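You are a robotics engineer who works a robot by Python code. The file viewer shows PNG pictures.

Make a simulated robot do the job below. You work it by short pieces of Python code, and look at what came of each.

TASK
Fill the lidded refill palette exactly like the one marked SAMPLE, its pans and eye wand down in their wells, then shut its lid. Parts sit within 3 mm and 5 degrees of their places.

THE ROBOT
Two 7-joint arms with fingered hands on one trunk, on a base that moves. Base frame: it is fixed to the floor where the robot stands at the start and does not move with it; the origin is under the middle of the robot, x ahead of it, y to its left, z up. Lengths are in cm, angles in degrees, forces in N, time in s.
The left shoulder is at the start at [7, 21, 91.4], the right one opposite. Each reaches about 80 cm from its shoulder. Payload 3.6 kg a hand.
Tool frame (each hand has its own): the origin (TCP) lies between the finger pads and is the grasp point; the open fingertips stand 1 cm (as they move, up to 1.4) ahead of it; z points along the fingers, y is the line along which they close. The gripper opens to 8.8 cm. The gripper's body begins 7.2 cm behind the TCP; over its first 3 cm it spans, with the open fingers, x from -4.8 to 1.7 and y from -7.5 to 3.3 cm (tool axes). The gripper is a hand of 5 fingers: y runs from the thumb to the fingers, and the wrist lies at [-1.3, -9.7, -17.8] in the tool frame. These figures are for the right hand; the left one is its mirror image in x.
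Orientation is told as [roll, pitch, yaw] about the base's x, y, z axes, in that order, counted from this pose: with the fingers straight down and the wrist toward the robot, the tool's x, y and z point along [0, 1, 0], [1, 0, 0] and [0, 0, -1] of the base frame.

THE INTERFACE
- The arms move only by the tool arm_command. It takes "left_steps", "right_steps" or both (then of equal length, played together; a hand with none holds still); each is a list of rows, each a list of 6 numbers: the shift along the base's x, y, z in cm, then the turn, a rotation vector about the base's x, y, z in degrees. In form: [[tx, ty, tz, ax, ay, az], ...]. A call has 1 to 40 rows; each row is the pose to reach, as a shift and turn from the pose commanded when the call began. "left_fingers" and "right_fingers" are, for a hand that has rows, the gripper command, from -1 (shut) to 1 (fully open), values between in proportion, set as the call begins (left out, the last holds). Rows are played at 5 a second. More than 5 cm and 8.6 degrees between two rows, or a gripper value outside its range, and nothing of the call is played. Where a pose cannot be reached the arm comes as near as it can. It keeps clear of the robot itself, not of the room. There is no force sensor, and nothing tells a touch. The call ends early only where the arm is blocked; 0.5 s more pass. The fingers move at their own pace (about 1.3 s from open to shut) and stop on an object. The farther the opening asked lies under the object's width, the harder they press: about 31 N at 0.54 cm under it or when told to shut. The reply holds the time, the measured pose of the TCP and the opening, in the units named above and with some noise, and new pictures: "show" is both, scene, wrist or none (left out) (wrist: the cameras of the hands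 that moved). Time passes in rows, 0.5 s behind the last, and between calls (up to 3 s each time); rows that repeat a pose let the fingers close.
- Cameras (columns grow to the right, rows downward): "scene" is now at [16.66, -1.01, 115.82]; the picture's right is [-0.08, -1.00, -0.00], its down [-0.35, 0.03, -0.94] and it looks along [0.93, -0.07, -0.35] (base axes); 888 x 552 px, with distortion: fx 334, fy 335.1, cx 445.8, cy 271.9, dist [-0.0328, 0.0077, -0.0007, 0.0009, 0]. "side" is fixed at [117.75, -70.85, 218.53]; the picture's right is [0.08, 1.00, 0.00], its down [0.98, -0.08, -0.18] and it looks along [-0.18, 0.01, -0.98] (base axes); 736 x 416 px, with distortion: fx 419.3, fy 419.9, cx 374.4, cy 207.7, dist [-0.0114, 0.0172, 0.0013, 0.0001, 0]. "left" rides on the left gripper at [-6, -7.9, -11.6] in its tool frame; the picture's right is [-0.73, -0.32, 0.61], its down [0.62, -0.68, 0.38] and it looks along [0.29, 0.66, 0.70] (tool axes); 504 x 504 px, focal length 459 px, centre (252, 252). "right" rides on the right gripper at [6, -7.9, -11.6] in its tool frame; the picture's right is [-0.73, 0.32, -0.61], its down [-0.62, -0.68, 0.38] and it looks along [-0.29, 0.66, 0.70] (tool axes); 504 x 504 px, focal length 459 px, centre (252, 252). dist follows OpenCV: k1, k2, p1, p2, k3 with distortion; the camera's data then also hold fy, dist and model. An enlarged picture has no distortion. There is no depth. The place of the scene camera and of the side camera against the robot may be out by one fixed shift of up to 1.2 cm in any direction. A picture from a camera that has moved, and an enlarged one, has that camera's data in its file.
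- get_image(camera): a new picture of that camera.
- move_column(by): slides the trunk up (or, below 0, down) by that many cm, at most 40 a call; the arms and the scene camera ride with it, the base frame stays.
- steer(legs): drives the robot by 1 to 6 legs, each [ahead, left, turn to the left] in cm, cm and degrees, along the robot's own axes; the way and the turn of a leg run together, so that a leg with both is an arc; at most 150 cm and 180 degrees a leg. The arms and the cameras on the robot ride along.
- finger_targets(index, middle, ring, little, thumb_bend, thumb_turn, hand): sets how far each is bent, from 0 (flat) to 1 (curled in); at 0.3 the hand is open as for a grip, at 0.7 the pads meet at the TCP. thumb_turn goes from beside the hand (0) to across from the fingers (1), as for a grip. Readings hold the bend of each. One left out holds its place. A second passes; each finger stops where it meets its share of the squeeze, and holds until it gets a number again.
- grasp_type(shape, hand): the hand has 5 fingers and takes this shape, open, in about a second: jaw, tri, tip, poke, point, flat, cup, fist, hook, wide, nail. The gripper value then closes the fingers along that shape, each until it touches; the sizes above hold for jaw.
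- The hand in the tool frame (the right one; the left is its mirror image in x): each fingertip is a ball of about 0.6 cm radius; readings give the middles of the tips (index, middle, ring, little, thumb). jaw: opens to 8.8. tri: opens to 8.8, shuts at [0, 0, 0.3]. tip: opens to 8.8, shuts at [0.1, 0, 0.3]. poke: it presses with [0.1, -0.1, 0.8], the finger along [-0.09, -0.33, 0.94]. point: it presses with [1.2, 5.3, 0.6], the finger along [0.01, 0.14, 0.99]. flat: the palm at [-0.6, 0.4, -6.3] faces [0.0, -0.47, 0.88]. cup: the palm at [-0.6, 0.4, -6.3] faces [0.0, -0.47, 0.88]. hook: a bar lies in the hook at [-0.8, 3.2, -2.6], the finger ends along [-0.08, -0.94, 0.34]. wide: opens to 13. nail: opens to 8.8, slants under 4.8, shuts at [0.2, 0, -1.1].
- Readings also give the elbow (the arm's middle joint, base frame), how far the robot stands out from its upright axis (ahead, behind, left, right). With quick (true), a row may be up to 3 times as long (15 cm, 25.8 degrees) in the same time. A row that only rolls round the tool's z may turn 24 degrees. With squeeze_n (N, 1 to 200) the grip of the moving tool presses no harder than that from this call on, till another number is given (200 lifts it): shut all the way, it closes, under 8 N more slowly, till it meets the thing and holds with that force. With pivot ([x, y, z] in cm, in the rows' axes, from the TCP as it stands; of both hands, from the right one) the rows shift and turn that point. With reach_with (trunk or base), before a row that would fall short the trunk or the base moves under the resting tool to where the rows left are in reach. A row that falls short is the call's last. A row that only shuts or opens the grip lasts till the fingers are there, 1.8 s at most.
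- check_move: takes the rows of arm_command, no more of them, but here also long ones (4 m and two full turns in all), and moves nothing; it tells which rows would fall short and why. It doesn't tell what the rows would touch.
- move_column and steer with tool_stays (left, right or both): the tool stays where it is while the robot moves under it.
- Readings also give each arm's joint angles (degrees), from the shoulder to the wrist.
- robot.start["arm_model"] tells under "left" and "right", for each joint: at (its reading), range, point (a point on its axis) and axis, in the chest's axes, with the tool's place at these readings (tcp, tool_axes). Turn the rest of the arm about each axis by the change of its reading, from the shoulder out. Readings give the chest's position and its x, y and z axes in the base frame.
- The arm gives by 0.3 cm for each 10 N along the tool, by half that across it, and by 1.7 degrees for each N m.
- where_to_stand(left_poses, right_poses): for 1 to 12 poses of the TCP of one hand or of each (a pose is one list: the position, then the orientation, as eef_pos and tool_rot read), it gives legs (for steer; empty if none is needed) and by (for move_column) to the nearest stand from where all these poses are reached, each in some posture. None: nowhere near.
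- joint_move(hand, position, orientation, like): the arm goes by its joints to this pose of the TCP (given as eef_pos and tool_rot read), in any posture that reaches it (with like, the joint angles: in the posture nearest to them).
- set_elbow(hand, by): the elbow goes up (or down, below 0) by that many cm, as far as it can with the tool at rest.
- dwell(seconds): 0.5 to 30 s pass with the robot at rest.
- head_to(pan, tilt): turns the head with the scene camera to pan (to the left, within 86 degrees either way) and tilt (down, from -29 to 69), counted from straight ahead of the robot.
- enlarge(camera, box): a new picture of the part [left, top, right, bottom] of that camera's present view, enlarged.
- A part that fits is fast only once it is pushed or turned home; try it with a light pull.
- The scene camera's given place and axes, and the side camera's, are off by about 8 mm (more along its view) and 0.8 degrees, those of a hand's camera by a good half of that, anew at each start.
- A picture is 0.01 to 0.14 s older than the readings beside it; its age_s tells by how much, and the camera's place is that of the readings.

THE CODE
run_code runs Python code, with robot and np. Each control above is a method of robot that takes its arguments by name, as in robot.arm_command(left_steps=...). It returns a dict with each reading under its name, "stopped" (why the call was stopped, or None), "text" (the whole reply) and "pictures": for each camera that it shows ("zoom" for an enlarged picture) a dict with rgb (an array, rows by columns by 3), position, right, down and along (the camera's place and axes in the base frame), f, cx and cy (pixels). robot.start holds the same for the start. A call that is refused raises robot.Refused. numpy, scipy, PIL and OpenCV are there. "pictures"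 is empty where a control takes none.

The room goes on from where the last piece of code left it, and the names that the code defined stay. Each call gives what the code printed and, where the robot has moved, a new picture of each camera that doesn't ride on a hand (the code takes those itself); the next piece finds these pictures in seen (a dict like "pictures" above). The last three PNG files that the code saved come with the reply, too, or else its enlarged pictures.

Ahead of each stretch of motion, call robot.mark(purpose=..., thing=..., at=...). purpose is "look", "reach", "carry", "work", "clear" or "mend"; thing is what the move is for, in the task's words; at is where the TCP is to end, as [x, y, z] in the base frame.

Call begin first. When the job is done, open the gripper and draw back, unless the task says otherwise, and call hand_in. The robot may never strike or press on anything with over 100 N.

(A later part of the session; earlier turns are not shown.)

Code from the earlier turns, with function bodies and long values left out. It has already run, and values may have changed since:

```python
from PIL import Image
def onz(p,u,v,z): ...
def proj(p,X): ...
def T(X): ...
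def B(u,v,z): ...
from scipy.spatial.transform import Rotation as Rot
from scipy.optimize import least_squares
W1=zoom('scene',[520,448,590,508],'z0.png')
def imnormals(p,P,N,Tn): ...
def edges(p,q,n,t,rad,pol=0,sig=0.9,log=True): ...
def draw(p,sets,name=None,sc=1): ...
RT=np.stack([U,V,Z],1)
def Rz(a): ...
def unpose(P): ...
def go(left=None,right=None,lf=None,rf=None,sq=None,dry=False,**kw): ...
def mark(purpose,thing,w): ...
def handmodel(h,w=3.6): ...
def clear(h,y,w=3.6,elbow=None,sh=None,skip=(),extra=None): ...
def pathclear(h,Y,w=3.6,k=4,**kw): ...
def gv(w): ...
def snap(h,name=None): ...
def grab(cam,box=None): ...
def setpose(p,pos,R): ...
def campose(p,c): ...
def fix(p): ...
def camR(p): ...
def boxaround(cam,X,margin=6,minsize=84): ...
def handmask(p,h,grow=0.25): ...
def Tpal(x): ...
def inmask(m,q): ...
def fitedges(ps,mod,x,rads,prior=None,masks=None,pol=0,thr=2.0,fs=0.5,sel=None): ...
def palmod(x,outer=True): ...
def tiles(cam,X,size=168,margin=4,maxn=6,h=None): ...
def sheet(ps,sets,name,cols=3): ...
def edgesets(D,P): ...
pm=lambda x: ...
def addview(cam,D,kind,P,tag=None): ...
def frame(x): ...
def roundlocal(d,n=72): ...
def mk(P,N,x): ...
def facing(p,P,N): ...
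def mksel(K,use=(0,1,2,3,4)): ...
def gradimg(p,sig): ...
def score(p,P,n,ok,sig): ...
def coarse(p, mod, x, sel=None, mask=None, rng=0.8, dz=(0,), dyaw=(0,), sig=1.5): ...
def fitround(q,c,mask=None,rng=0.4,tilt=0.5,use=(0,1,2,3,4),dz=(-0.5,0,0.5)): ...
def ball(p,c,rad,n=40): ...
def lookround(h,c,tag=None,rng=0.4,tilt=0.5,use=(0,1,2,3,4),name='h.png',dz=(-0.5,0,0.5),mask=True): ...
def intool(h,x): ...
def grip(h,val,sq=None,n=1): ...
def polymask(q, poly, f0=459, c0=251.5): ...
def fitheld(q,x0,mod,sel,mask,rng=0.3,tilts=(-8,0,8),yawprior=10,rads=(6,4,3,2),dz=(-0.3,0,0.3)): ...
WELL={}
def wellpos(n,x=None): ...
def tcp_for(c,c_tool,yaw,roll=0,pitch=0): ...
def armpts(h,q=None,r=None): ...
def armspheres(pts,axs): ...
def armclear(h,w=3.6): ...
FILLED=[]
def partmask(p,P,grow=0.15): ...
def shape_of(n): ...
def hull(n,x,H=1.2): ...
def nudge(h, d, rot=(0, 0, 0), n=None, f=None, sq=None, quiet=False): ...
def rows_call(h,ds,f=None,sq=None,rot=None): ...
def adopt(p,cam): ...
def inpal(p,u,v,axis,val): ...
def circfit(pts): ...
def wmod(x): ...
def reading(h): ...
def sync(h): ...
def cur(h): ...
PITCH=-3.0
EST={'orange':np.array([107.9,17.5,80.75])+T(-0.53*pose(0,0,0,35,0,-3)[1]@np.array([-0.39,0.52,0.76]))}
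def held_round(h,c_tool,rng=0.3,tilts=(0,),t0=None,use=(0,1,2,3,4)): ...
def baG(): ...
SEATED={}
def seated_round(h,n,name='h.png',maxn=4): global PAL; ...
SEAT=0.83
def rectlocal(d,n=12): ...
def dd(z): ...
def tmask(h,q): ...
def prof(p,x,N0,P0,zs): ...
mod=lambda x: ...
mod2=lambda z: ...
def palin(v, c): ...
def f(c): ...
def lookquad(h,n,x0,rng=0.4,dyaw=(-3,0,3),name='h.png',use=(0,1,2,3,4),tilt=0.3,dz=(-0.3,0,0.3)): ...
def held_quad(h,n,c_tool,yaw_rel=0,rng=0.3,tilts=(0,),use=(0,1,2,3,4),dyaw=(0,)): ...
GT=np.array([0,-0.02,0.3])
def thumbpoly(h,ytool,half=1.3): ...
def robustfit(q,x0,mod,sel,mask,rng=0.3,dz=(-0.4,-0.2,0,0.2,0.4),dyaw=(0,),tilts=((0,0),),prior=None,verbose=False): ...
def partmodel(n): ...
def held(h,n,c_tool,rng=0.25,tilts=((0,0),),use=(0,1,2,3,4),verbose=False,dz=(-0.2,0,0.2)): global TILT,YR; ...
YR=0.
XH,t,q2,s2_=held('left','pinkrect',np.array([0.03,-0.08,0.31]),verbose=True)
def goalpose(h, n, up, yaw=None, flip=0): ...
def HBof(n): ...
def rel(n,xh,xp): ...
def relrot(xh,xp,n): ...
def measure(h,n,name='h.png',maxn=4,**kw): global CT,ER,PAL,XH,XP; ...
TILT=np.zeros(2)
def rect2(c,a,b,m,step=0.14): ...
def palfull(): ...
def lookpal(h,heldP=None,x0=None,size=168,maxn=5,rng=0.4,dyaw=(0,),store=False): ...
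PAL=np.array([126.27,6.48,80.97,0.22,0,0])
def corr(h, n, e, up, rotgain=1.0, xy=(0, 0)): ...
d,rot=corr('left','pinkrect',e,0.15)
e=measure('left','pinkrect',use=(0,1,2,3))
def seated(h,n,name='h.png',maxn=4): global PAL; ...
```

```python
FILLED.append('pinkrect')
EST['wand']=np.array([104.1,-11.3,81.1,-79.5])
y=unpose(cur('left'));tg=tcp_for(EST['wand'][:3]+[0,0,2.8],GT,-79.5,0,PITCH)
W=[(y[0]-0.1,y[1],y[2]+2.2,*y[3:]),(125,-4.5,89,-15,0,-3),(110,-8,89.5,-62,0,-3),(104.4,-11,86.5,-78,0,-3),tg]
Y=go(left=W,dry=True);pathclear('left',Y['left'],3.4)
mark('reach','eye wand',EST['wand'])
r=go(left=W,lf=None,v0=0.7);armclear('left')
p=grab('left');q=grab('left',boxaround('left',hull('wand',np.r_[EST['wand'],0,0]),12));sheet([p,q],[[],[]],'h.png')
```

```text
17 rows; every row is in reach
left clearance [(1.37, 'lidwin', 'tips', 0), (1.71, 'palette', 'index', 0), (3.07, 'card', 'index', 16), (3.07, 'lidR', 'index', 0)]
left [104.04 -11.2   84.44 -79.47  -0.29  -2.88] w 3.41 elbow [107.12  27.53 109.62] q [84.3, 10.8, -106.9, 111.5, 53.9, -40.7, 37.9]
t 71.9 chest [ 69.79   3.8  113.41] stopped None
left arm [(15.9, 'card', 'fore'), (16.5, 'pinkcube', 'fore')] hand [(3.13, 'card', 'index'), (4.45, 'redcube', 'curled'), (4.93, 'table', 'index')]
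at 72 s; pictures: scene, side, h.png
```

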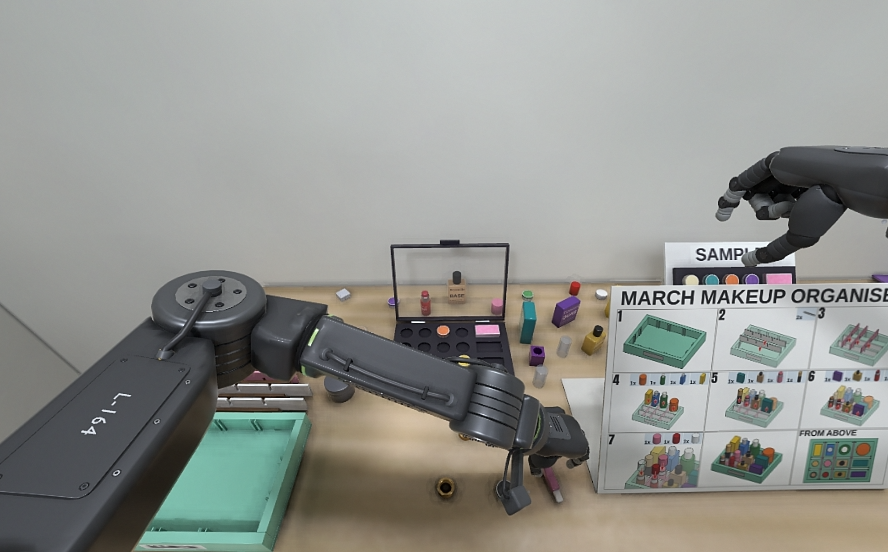

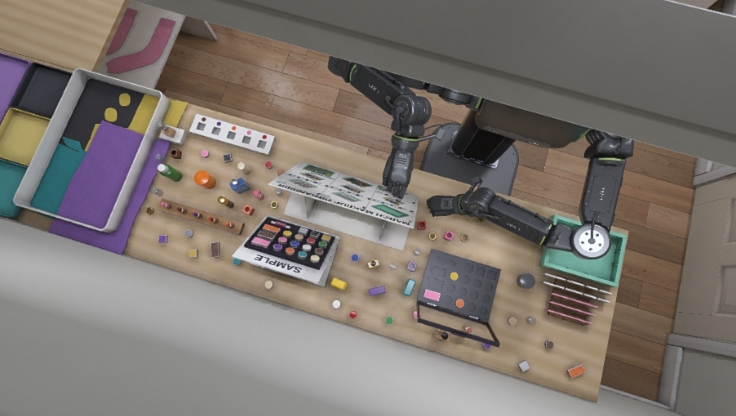

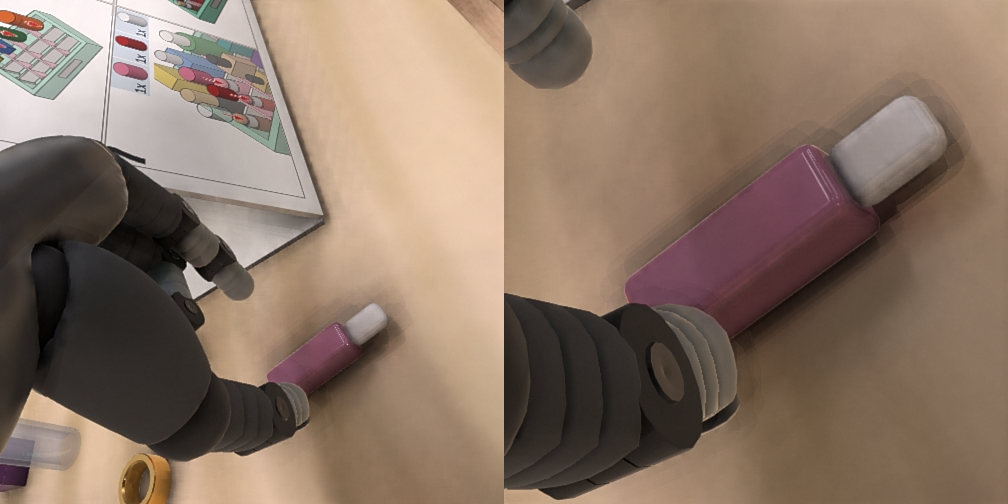

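```python
WD=dict(a=1.2,b=3.6,h=1.2,r=0.2,ta=0.9,th=0.7,L=6.7,tz=0.6,tr=0.25)
def wandboxes(d):
    tl=(d['L']-d['b'])/2+0.6
    return [(np.array([0,0,-d['h']/2]),np.array([d['a'],d['b'],d['h']])/2-d['r'],d['r'])]+[(np.array([0,s*(d['L']/2-tl/2),-d['tz']]),np.array([d['ta'],tl,d['th']])/2-d['tr'],d['tr']) for s in(-1,1)]
def wandsil(d,x,cam,topo=None):
    o,R=frame(x);C=R.T@(cam-o);BX=wandboxes(d);P=[];N=[];Tn=[];new=topo is None
    if new:
        topo=[]
        for bi,(c,hs,r_) in enumerate(BX):
            for ax in range(3):
                i,j=[k for k in range(3) if k!=ax]
                for si in(-1,1):
                    for sj in(-1,1):
                        e0=c.copy();e0[i]+=si*hs[i];e0[j]+=sj*hs[j];v=C-e0;v[ax]=0;v/=np.linalg.norm(v)
                        if (v[i]*si)*(v[j]*sj)<-0.02: topo.append((bi,ax,i,j,si,sj,np.linspace(-0.95,0.95,max(3,int(hs[ax]*2/0.07)))))
    for bi,ax,i,j,si,sj,ts in topo:
        c,hs,r_=BX[bi];e0=c.copy();e0[i]+=si*hs[i];e0[j]+=sj*hs[j];t=np.eye(3)[ax];n=np.cross(t,C-e0);n/=np.linalg.norm(n)
        if n[i]*si+n[j]*sj<0:n=-n
        pts=e0+r_*n+ts[:,None]*hs[ax]*t;P.append(pts);N.append(np.tile(n,(len(ts),1)));Tn.append(np.tile(t,(len(ts),1)))
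    if new:
        out=[]
        for tp,pts in zip(topo,P):
            vis=np.ones(len(pts),bool)
            for bj,(c,hs,r_) in enumerate(BX):
                if bj==tp[0]:continue
                for s in np.arange(0,3,0.1):
                    Q=pts+s*(C-pts)/np.linalg.norm(C-pts,axis=1)[:,None];vis&=np.linalg.norm(np.maximum(np.abs(Q-c)-hs,0),axis=1)-r_>0.04
            if vis.any(): out.append(tp[:6]+(tp[6][vis],))
        return out
    return np.vstack(P)@R.T+o,np.vstack(N)@R.T,np.vstack(Tn)@R.T
def wandmod(p,x0,d=None):
    d=d or WD;topo=wandsil(d,x0,p['position']);return lambda x:wandsil(d,x,p['position'],topo)
w1=adopt(W1,'scene');qw=q;mq=tmask('left',qw)
xs0=[];pics=[(qw,mq,np.r_[104.1,-11.3,81.1,-79.5,0.1,0.2]),(w1,None,np.r_[104.4,-11.96,81.4,-80.3,0,-0.5])]
for p_,m_,x0 in pics:
    mod=wandmod(p_,x0);x=coarse(p_,mod,x0,None,m_,0.5,(0,),(-2,0,2),sig=2.5);xs0.append(x);print(x)
keys=list(WD)
z=np.r_[xs0[0],xs0[1],[WD[k] for k in keys]]
for rad in(8,5,3,2):
    d=dict(zip(keys,z[12:]));DD=[]
    for k,(p_,m_,x0) in enumerate(pics):
        topo=wandsil(d,z[6*k:6*k+6],p_['position']);qq,n_,t_=imnormals(p_,*wandsil(d,z[6*k:6*k+6],p_['position'],topo));e_,w_=edges(p_,qq,n_,t_,rad);ok=w_>1.5
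        if m_ is not None: ok&=~inmask(m_,qq)
        DD.append((topo,p_,e_,n_,ok))
    def f(z):
        d=dict(zip(keys,z[12:]));out=[]
        for k,(topo,p_,e_,n_,ok) in enumerate(DD):
            rr=((proj(p_,wandsil(d,z[6*k:6*k+6],p_['position'],topo)[0])-e_)*n_).sum(1)[ok]/max(0.5,rad/4);out.append(np.sign(rr)*np.sqrt(np.log1p(rr**2)))
            out.append((z[6*k+4:6*k+6]-pics[k][2][4:])/0.1)
        out.append([(z[2]-d['h']-79.9)/0.04,(z[8]-d['h']-80.15)/0.04,(d['r']-0.2)/0.05,(d['tr']-0.25)/0.05]);return np.concatenate(out)
    z=least_squares(f,z,x_scale=0.1).x
print(z[:6],z[6:12],dict(zip(keys,np.round(z[12:],3).tolist())))
d=dict(zip(keys,z[12:]))
for k,(topo,p_,e_,n_,ok) in enumerate(DD): sheet([p_],edgesets([(p_,e_,n_,ok)],wandsil(d,z[6*k:6*k+6],p_['position'],topo)[0]),f'z{k}.png')
```

```text
[104.06 -11.37  81.11 -77.5    0.1    0.2 ]
[104.45 -11.95  81.42 -78.3    0.    -0.5 ]
[103.98 -11.38  81.14 -78.57   0.1    0.17] [104.39 -11.93  81.42 -78.65  -0.02  -0.47] {'a': 1.297, 'b': 3.572, 'h': 1.266, 'r': 0.272, 'ta': 0.94, 'th': 0.679, 'L': 6.535, 'tz': 0.522, 'tr': 0.268}
at 72 s; pictures: z0.png, z1.png
```

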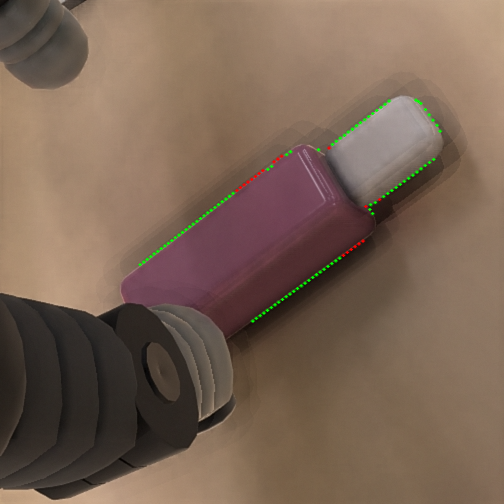

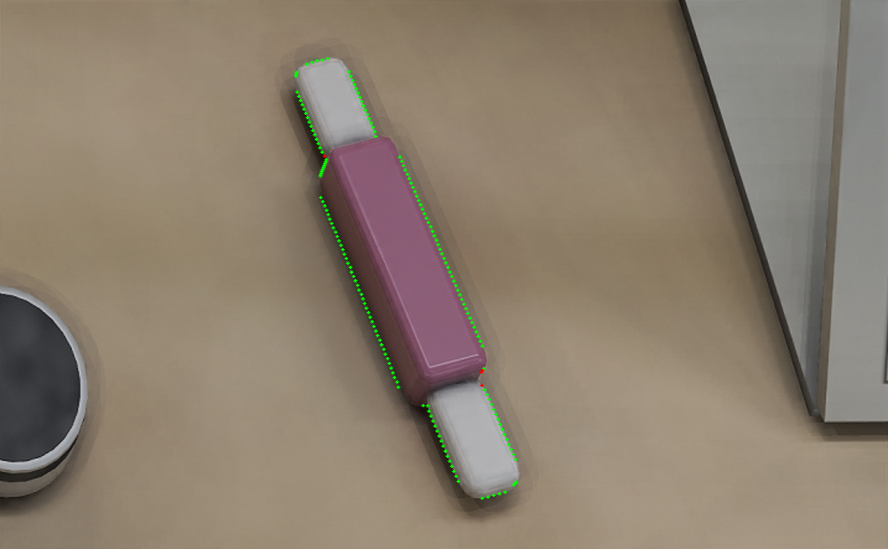

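```python
WD=dict(a=1.2,b=3.57,h=1.24,r=0.18,ta=0.92,th=0.68,L=6.55,tz=0.52,tr=0.26)
xw=np.array([103.98,-11.38,81.14,-78.6,0.1,0.17])
tg=tcp_for(xw,np.array([0,-0.05,0.24]),xw[3],0,PITCH)
r=go(left=[tg],lf=gv(2.5),v0=0.9,v1=0.4,acc=0.5)
q=grab('left',boxaround('left',hull('wand',xw),10));m=tmask('left',q);mod=wandmod(q,xw)
x=coarse(q,mod,xw,None,m,0.3,(0,),(0,),sig=2)
x,D,st=fitedges([q],mod,x,(4,3,2),masks=[m],prior=lambda x:np.r_[(x[2]-81.14)/0.02,(x[4:]-[.1,.17])/0.1],thr=1.5);print(x,st,intool('left',x)[0]);xw=x
sheet([grab('left'),q],[[]]+edgesets(D,mod(x)[0]),'h.png');qw2=q;mq2=m
```

```text
left [103.95 -11.32  81.37 -78.65  -0.04  -3.22] w 2.33 elbow [107.15  27.42 107.  ] q [79.5, 10.2, -108.1, 109.2, 48.1, -40.2, 39.2]
t 73.4 chest [ 69.79   3.8  113.41] stopped None
[103.97 -11.33  81.19 -78.89   0.08   0.2 ] (105, 83, 0.46) [ 0.02 -0.    0.18]
at 73 s; pictures: scene, side, h.png
```

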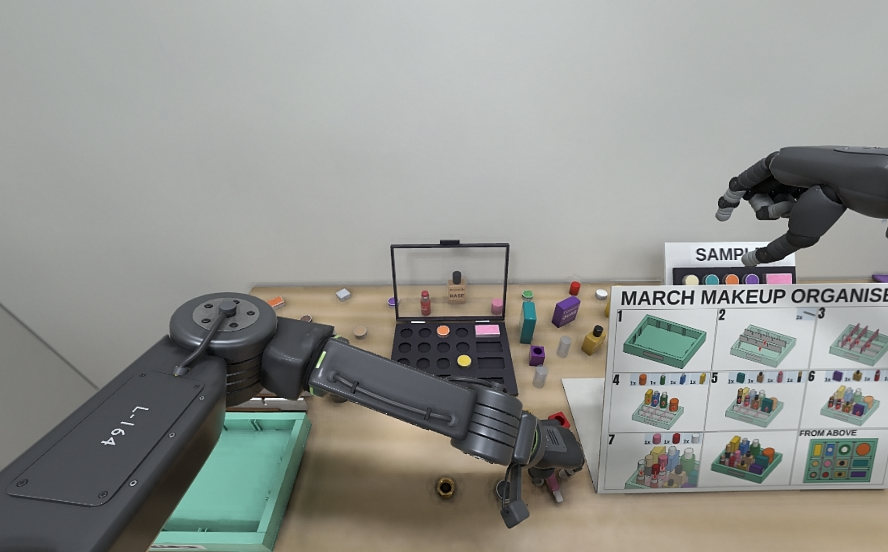

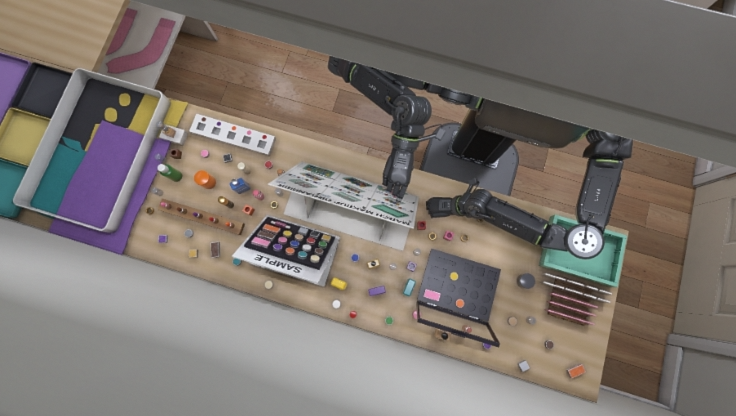

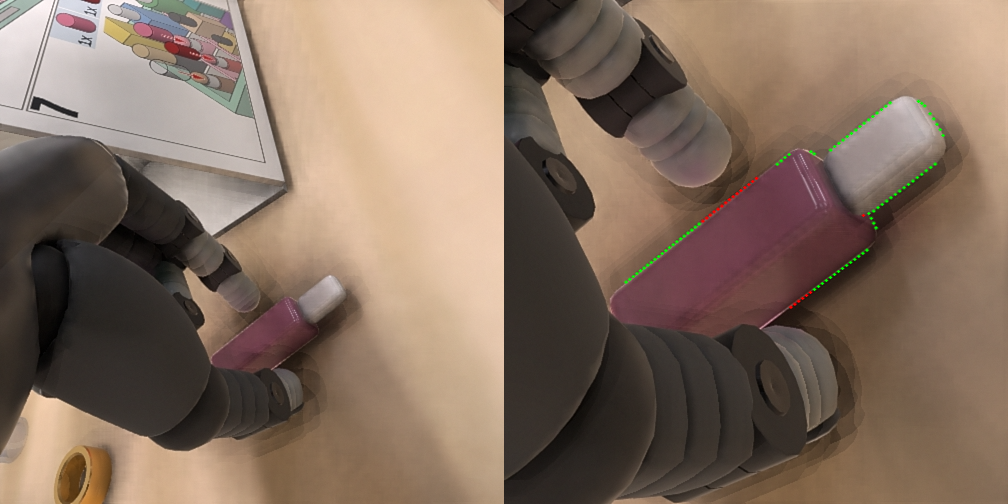

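```python
ctb=intool('left',xw)[0]
r=grip('left',-1,4)
def held_wand(h,c_tool,zsig=0.04,tiltsig=1.0,rng=0.3):
    global YR,TILT
    pos,R=cur(h);c=T(pos+R@np.array(c_tool));yw=unpose(cur(h))[3];x0=np.r_[c,yw+YR,TILT]
    q=grab(h,boxaround(h,hull('wand',x0),10));m=polymask(q,thumbpoly(h,c_tool[1],0.65));mod=wandmod(q,x0)
    x=coarse(q,mod,x0,None,m,rng,(0,),(-2,-1,0,1,2),sig=2)
    x,D,st=fitedges([q],mod,x,(4,3,2),masks=[m],prior=lambda x:np.r_[(intool(h,x)[0][2]-c_tool[2])/zsig*3,(x[4:]-x0[4:])/tiltsig*3],thr=1.5)
    t=intool(h,x);TILT=x[4:].copy();YR=x[3]-yw;print('held',x,st,'tool',t[0],'yaw in hand',round(YR,2));return x,t,q,edgesets(D,mod(x)[0])[0]
YR=-0.2;TILT=np.array([0.1,0.2])
XH,t,q2,s2_=held_wand('left',ctb);CT=t[0].copy();sheet([grab('left'),q2],[[],s2_],'h.png')
```

```text
t 74.9 w 0.44 tips [-0.09, 0.85, 0.44] [0.01, -1.06, 0.31] [103.94 -11.31  81.37 -78.64  -0.05  -3.22]
held [104.   -11.4   81.19 -80.72   0.07   0.35] (85, 68, 0.36) tool [0.04 0.09 0.18] yaw in hand -2.08
at 75 s; pictures: scene, side, h.png
```

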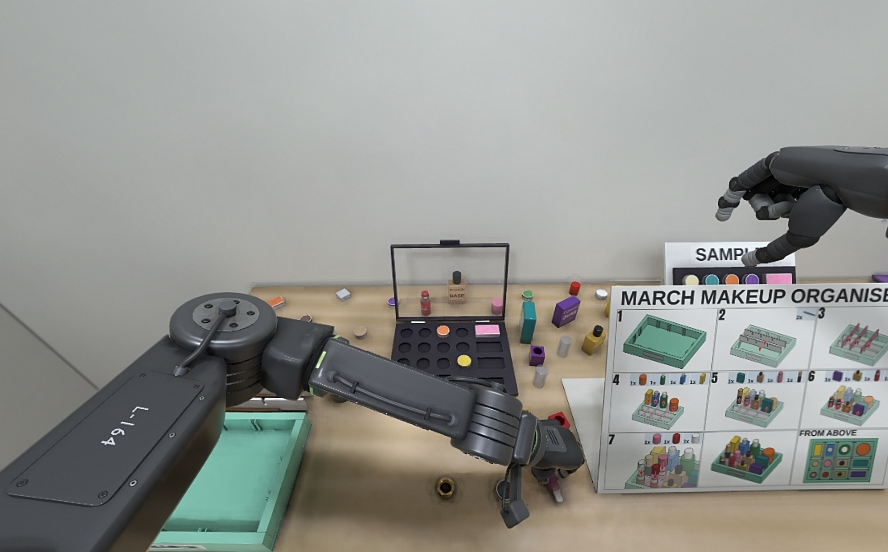

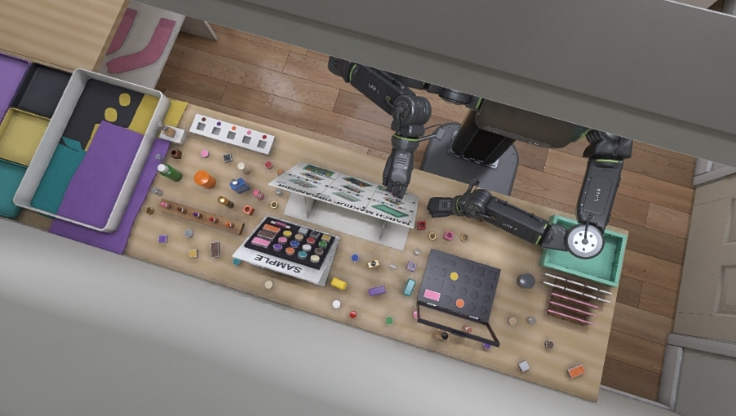

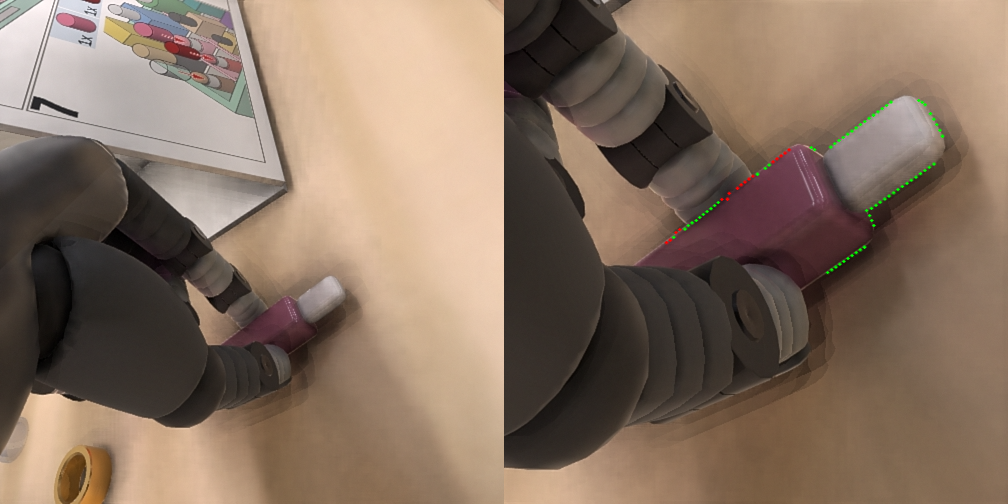

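```python
HBW=1.24;PAL=np.array([126.22,6.4,81.0,0.25,0,0])
tg=goalpose('left','wand',1.0);print(np.array(tg))
y=unpose(cur('left'))
W=[(y[0],y[1],y[2]+2.2,*y[3:]),(106,-9.5,87,-66,0,-3),(116,-4.5,87.5,-14,0,-3),(120,-3.3,85.2,tg[3]-1,0,-3),tg]
Y=go(left=W,dry=True);pathclear('left',Y['left'],1.2)
mark('carry','eye wand',wellpos('wand'))
r=go(left=W,v0=0.7);armclear('left',1.2)
_held=held
def held(h,n,c_tool,**kw): return held_wand(h,c_tool,**kw) if n=='wand' else _held(h,n,c_tool,**kw)
e=measure('left','wand')
a=grab('scene',[450,350,530,400]);Image.fromarray(a['rgb']).save('z0.png')
```

```text
[120.31  -3.32  83.41   2.34  -0.13  -3.57]
17 rows; every row is in reach
left clearance [(2.06, 'palette', 'index', 16), (2.74, 'table', 'index', 0), (3.02, 'redcube', 'curled', 0), (3.07, 'pinkcube', 'tips', 8)]
left [120.35  -3.18  83.37   2.29  -0.02  -3.47] w 0.36 elbow [107.63  23.95 113.6 ] q [92.8, 3.7, -116.6, 96.0, 47.5, -73.1, 111.4]
t 78.8 chest [ 69.75   3.88 113.26] stopped None
left arm [(12.1, 'card', 'fore'), (13.6, 'pinkcube', 'fore')] hand [(2.01, 'palette', 'index'), (3.81, 'table', 'index'), (4.51, 'pinkcube', 'thumb')]
held [120.4   -3.2   83.2    1.81  -0.32   0.04] (83, 62, 0.57) tool [-0.02  0.04  0.17] yaw in hand -0.48
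palette [126.24   6.5   81.09   0.2    0.12  -0.25] (520, 505, 0.23)
foot minus well [-0.017, -0.034, 0.91] turn [-0.44  0.28  1.61]
at 79 s; pictures: scene, side, h.png, z0.png
```

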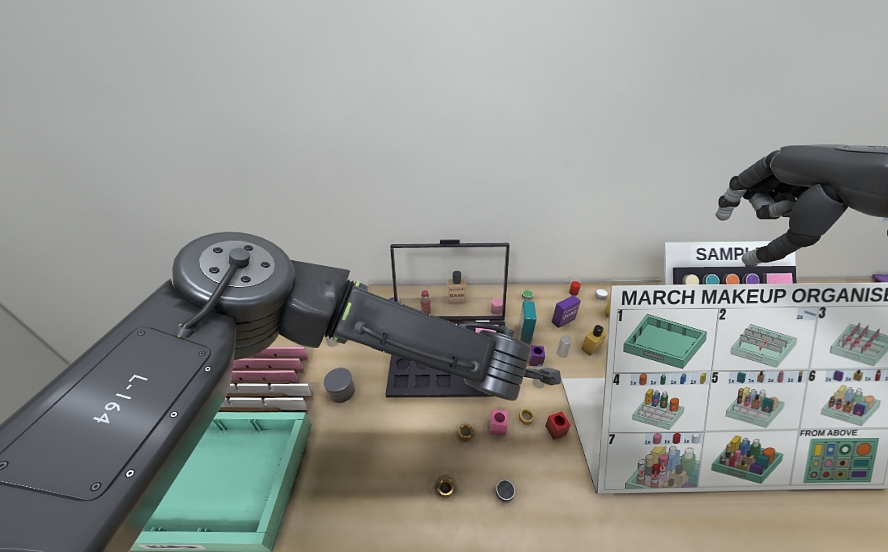

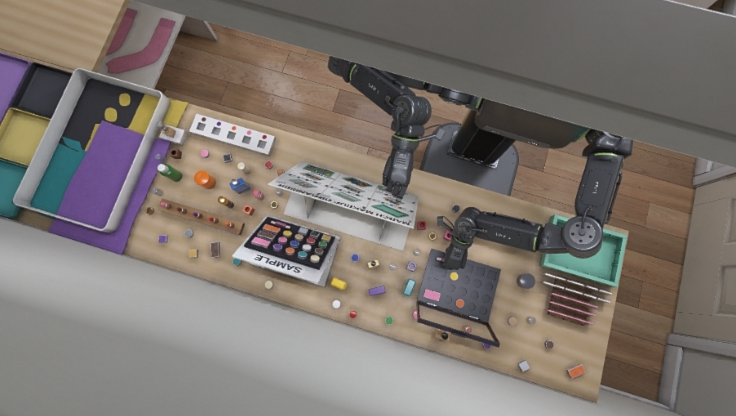

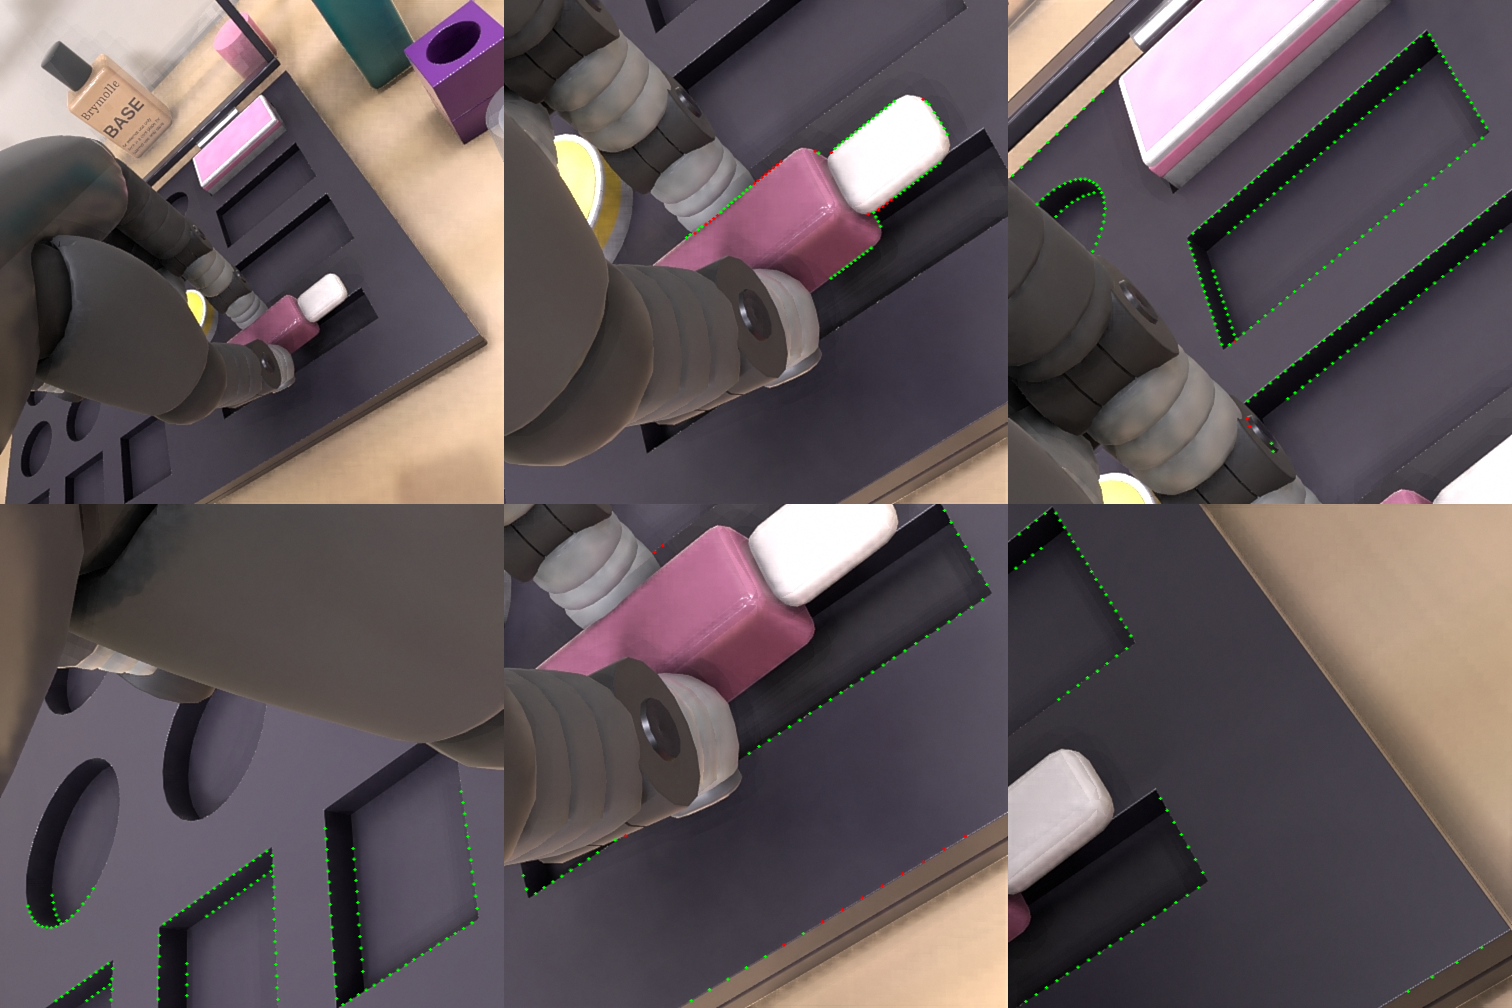

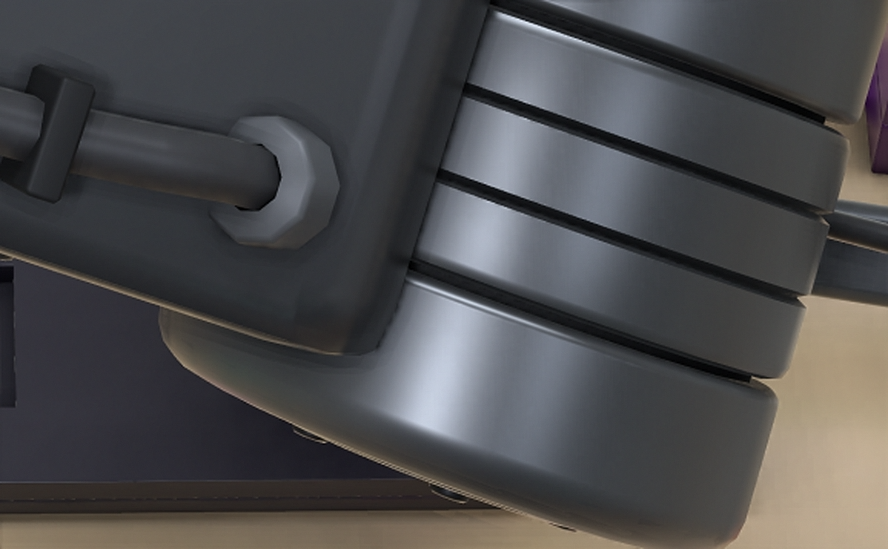

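```python
def sideview(box=None,X=None):
    return grab('side',box or boxaround('side',X,10,84))
SIDEPAL=np.array([127.715,6.537,80.7,-0.27,-0.07,-0.37])
a=grab('side',[410,240,533,310])
Pf,Nf,Kf=palfull();k=Kf!=1;modp=lambda x:mk(Pf[k],Nf[k],x)
mh=np.zeros(a['rgb'].shape[:2],np.uint8)
xs,D,st=fitedges([a],modp,SIDEPAL,(3,2,1.5),prior=lambda x:np.r_[(x[2]-80.7)/0.02,(x[4:]-SIDEPAL[4:])/0.02],thr=3);print(xs,st)
def toside(xh,xp,xs):
    o,R=Tpal(xp);o2,R2=Tpal(xs);oh,Rh=frame(xh);A=R2@R.T;Rn=RT.T@A@Rh;yw=np.degrees(np.arctan2(Rn[1,0],Rn[0,0]))
    return np.r_[T(o2+A@(oh-o)),yw,np.degrees(Rot.from_matrix(Rz(yw).T@Rn).as_rotvec())[:2]]
xws=toside(XH,XP,xs);Pw=wandmod(a,xws)(xws)[0]
im=draw(a,[(proj(a,Pw)[::2],(0,255,0))],None,3);Image.fromarray(im[100:800,100:1300]).save('z0.png')
```

```text
[127.7    6.61  80.62  -0.37  -0.09  -0.38] (1101, 1009, 0.53)
at 79 s; pictures: z0.png
```

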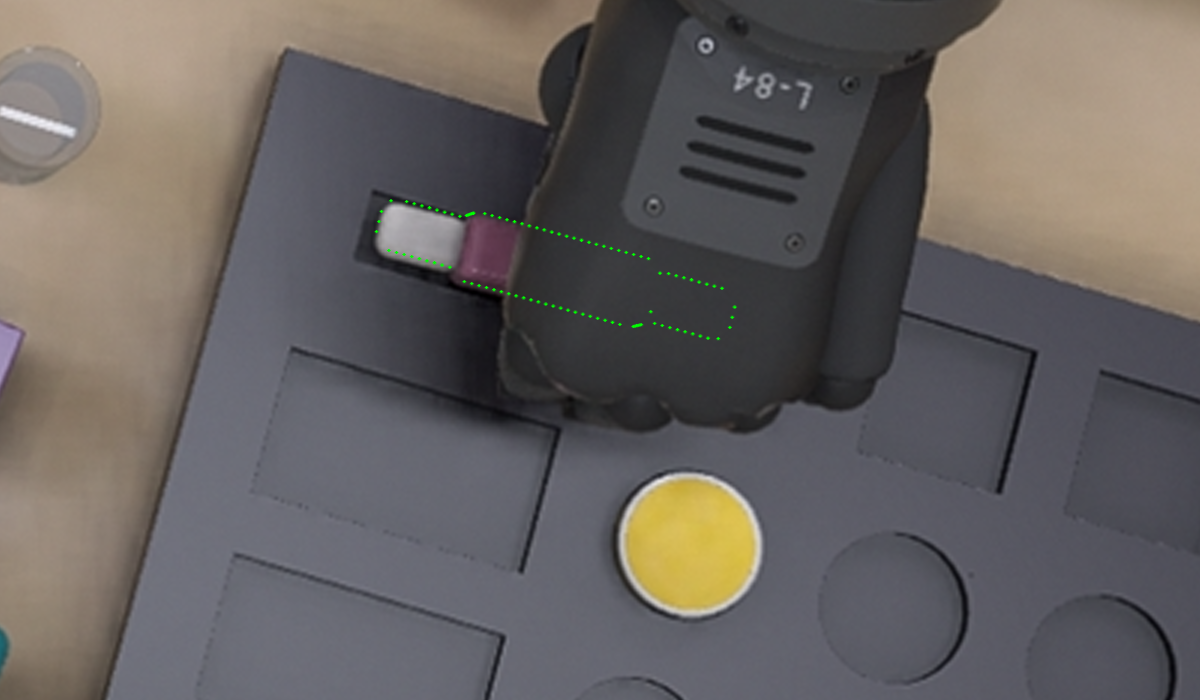

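```python
def wand_joint(show=True):
    global XH,CT,ER,YR,TILT
    h='left';q=grab(h,boxaround(h,hull('wand',XH),10));m=polymask(q,thumbpoly(h,CT[1],0.65));modh=wandmod(q,XH)
    a=grab('side',[410,240,533,310]);Pf,Nf,Kf=palfull();k=Kf!=1
    xs,D,st=fitedges([a],lambda x:mk(Pf[k],Nf[k],x),SIDEPAL,(3,2,1.5),prior=lambda x:np.r_[(x[2]-80.7)/0.02,(x[4:]-SIDEPAL[4:])/0.02],thr=3)
    xw=toside(XH,XP,xs);mods=wandmod(a,xw);x=XH.copy();x0=x.copy()
    for rad in(3,2):
        qq,n1,t_=imnormals(q,*modh(x));e1,w=edges(q,qq,n1,t_,rad);ok1=(w>1.5)&~inmask(m,qq)
        xw=toside(x,XP,xs);Ps=mods(xw);qq,n2,t_=imnormals(a,*Ps);e2,w=edges(a,qq,n2,t_,rad*0.7,pol=-1,log=False);o,R=frame(xw);ok2=(w>3)&(((Ps[0]-o)@R)[:,1]<-1.05)
        def f(x):
            r1=((proj(q,modh(x)[0])-e1)*n1).sum(1)[ok1]/0.7;r2=((proj(a,mods(toside(x,XP,xs))[0])-e2)*n2).sum(1)[ok2]/0.35;rr=np.r_[r1,r2]
            return np.r_[np.sign(rr)*np.sqrt(np.log1p(rr**2)),(x[2]-x0[2])/0.05,(x[4:]-x0[4:])/0.5]
        x=least_squares(f,x,x_scale=0.1).x
    XH=x;CT=intool(h,x)[0];YR=x[3]-unpose(cur(h))[3];TILT=x[4:].copy();e=rel('wand',XH,XP);ER=relrot(XH,XP,'wand');print('joint',np.round(e,3).tolist(),ER,ok2.sum(),'tool',CT)
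    if show:
        im=draw(a,[(e2[ok2],(0,255,0))],None,3)[150:654,350:854];Image.fromarray(np.hstack([im,draw(q,edgesets([(q,e1,n1,ok1)],modh(x)[0])[0])])).save('z0.png')
    return e
e=wand_joint()
d,rot=corr('left','wand',e,0.12);print(d,rot);r=nudge('left',d,rot,n=2)
e=measure('left','wand',maxn=4);e=wand_joint()
```

```text
joint [0.035, 0.004, 0.836] [ 0.14 -0.14  2.12] 68 tool [0.   0.08 0.25]
[-0.03  0.   -0.72] [-0.13  0.14 -2.12]
t 79.7 left [120.28  -3.2   82.78   0.36   0.06  -3.29] moved [-0.07 -0.02 -0.59] asked [-0.03  0.   -0.72] w 0.36
held [120.35  -3.21  82.55   0.25  -0.04  -0.54] (79, 61, 0.47) tool [-0.01  0.06  0.23] yaw in hand -0.1
palette [126.2    6.47  81.19   0.14   0.12  -0.1 ] (483, 469, 0.22)
foot minus well [-0.008, -0.013, 0.155] turn [-0.16 -0.44  0.11]
joint [-0.035, -0.012, 0.197] [ 0.22 -0.68  0.37] 66 tool [-0.02  0.03  0.18]
at 80 s; pictures: scene, side, h.png, z0.png
```

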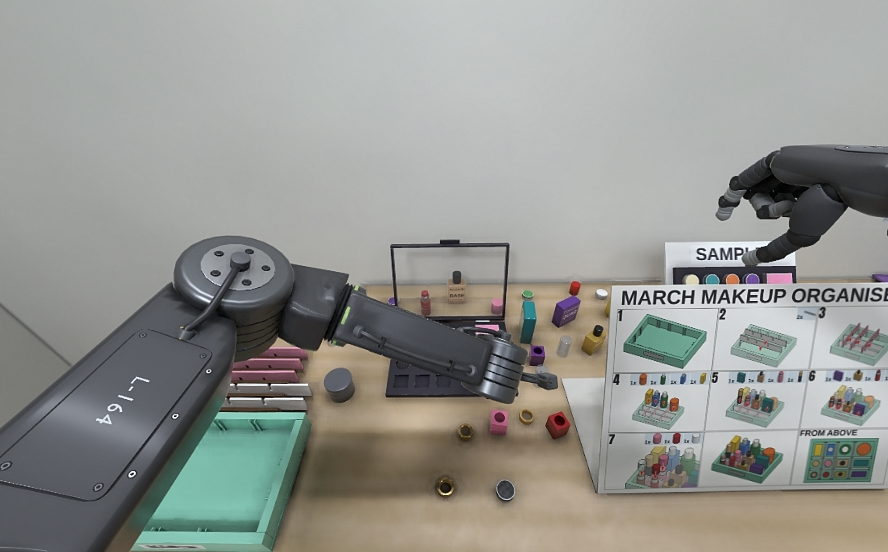

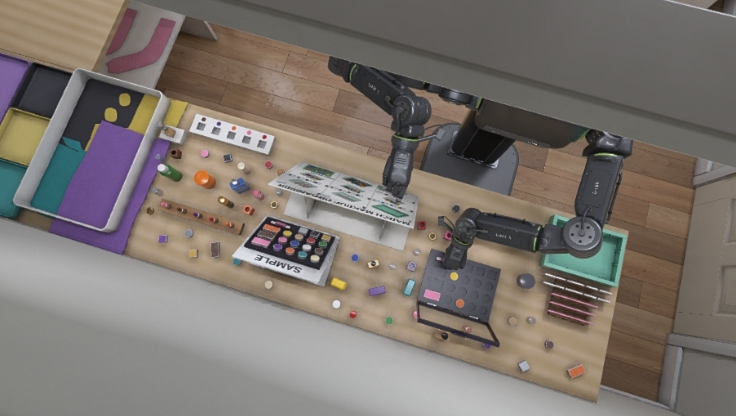

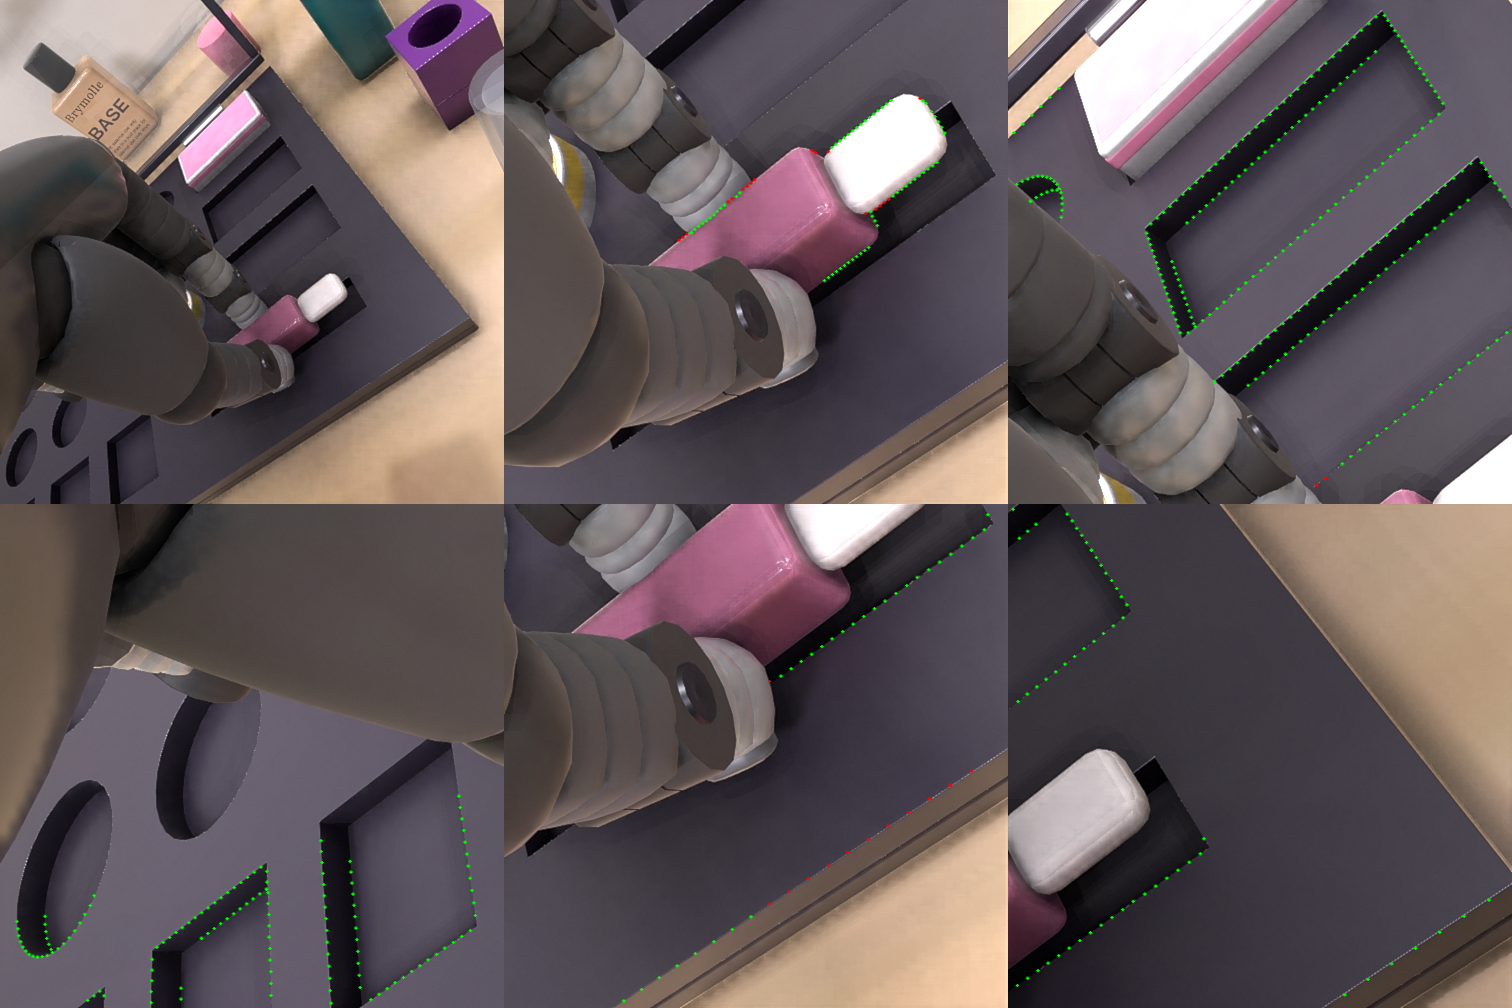

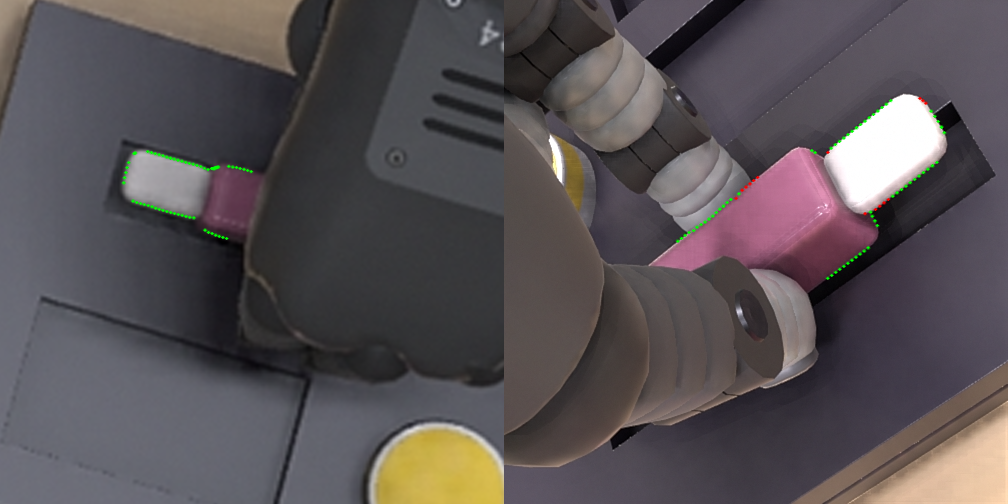

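```python
r=rows_call('left',[(0.02,0.01,-0.17,0,0,-0.2),(0.02,0.01,-0.33,0,0,-0.2),(0.02,0.01,-0.48,0,0,-0.2)])
e=measure('left','wand',maxn=3,name='z1.png');e=wand_joint()
```

```text
t 80.5 left [120.35  -3.31  82.33   0.39   0.08  -3.35] moved [ 0.07 -0.11 -0.45] asked [ 0.02  0.01 -0.48  0.    0.   -0.2 ] w 0.33
held [120.4   -3.33  82.15  -0.65   0.11  -1.14] (87, 61, 0.52) tool [-0.02  0.05  0.18] yaw in hand -1.04
palette [126.26   6.46  81.07   0.29   0.12  -0.12] (398, 385, 0.23)
foot minus well [-0.027, -0.109, -0.125] turn [-0.03 -1.02 -0.94]
joint [-0.015, -0.095, -0.138] [ 0.28 -1.44 -0.68] 60 tool [-0.02  0.05  0.2 ]
at 80 s; pictures: scene, side, z1.png, z0.png
```

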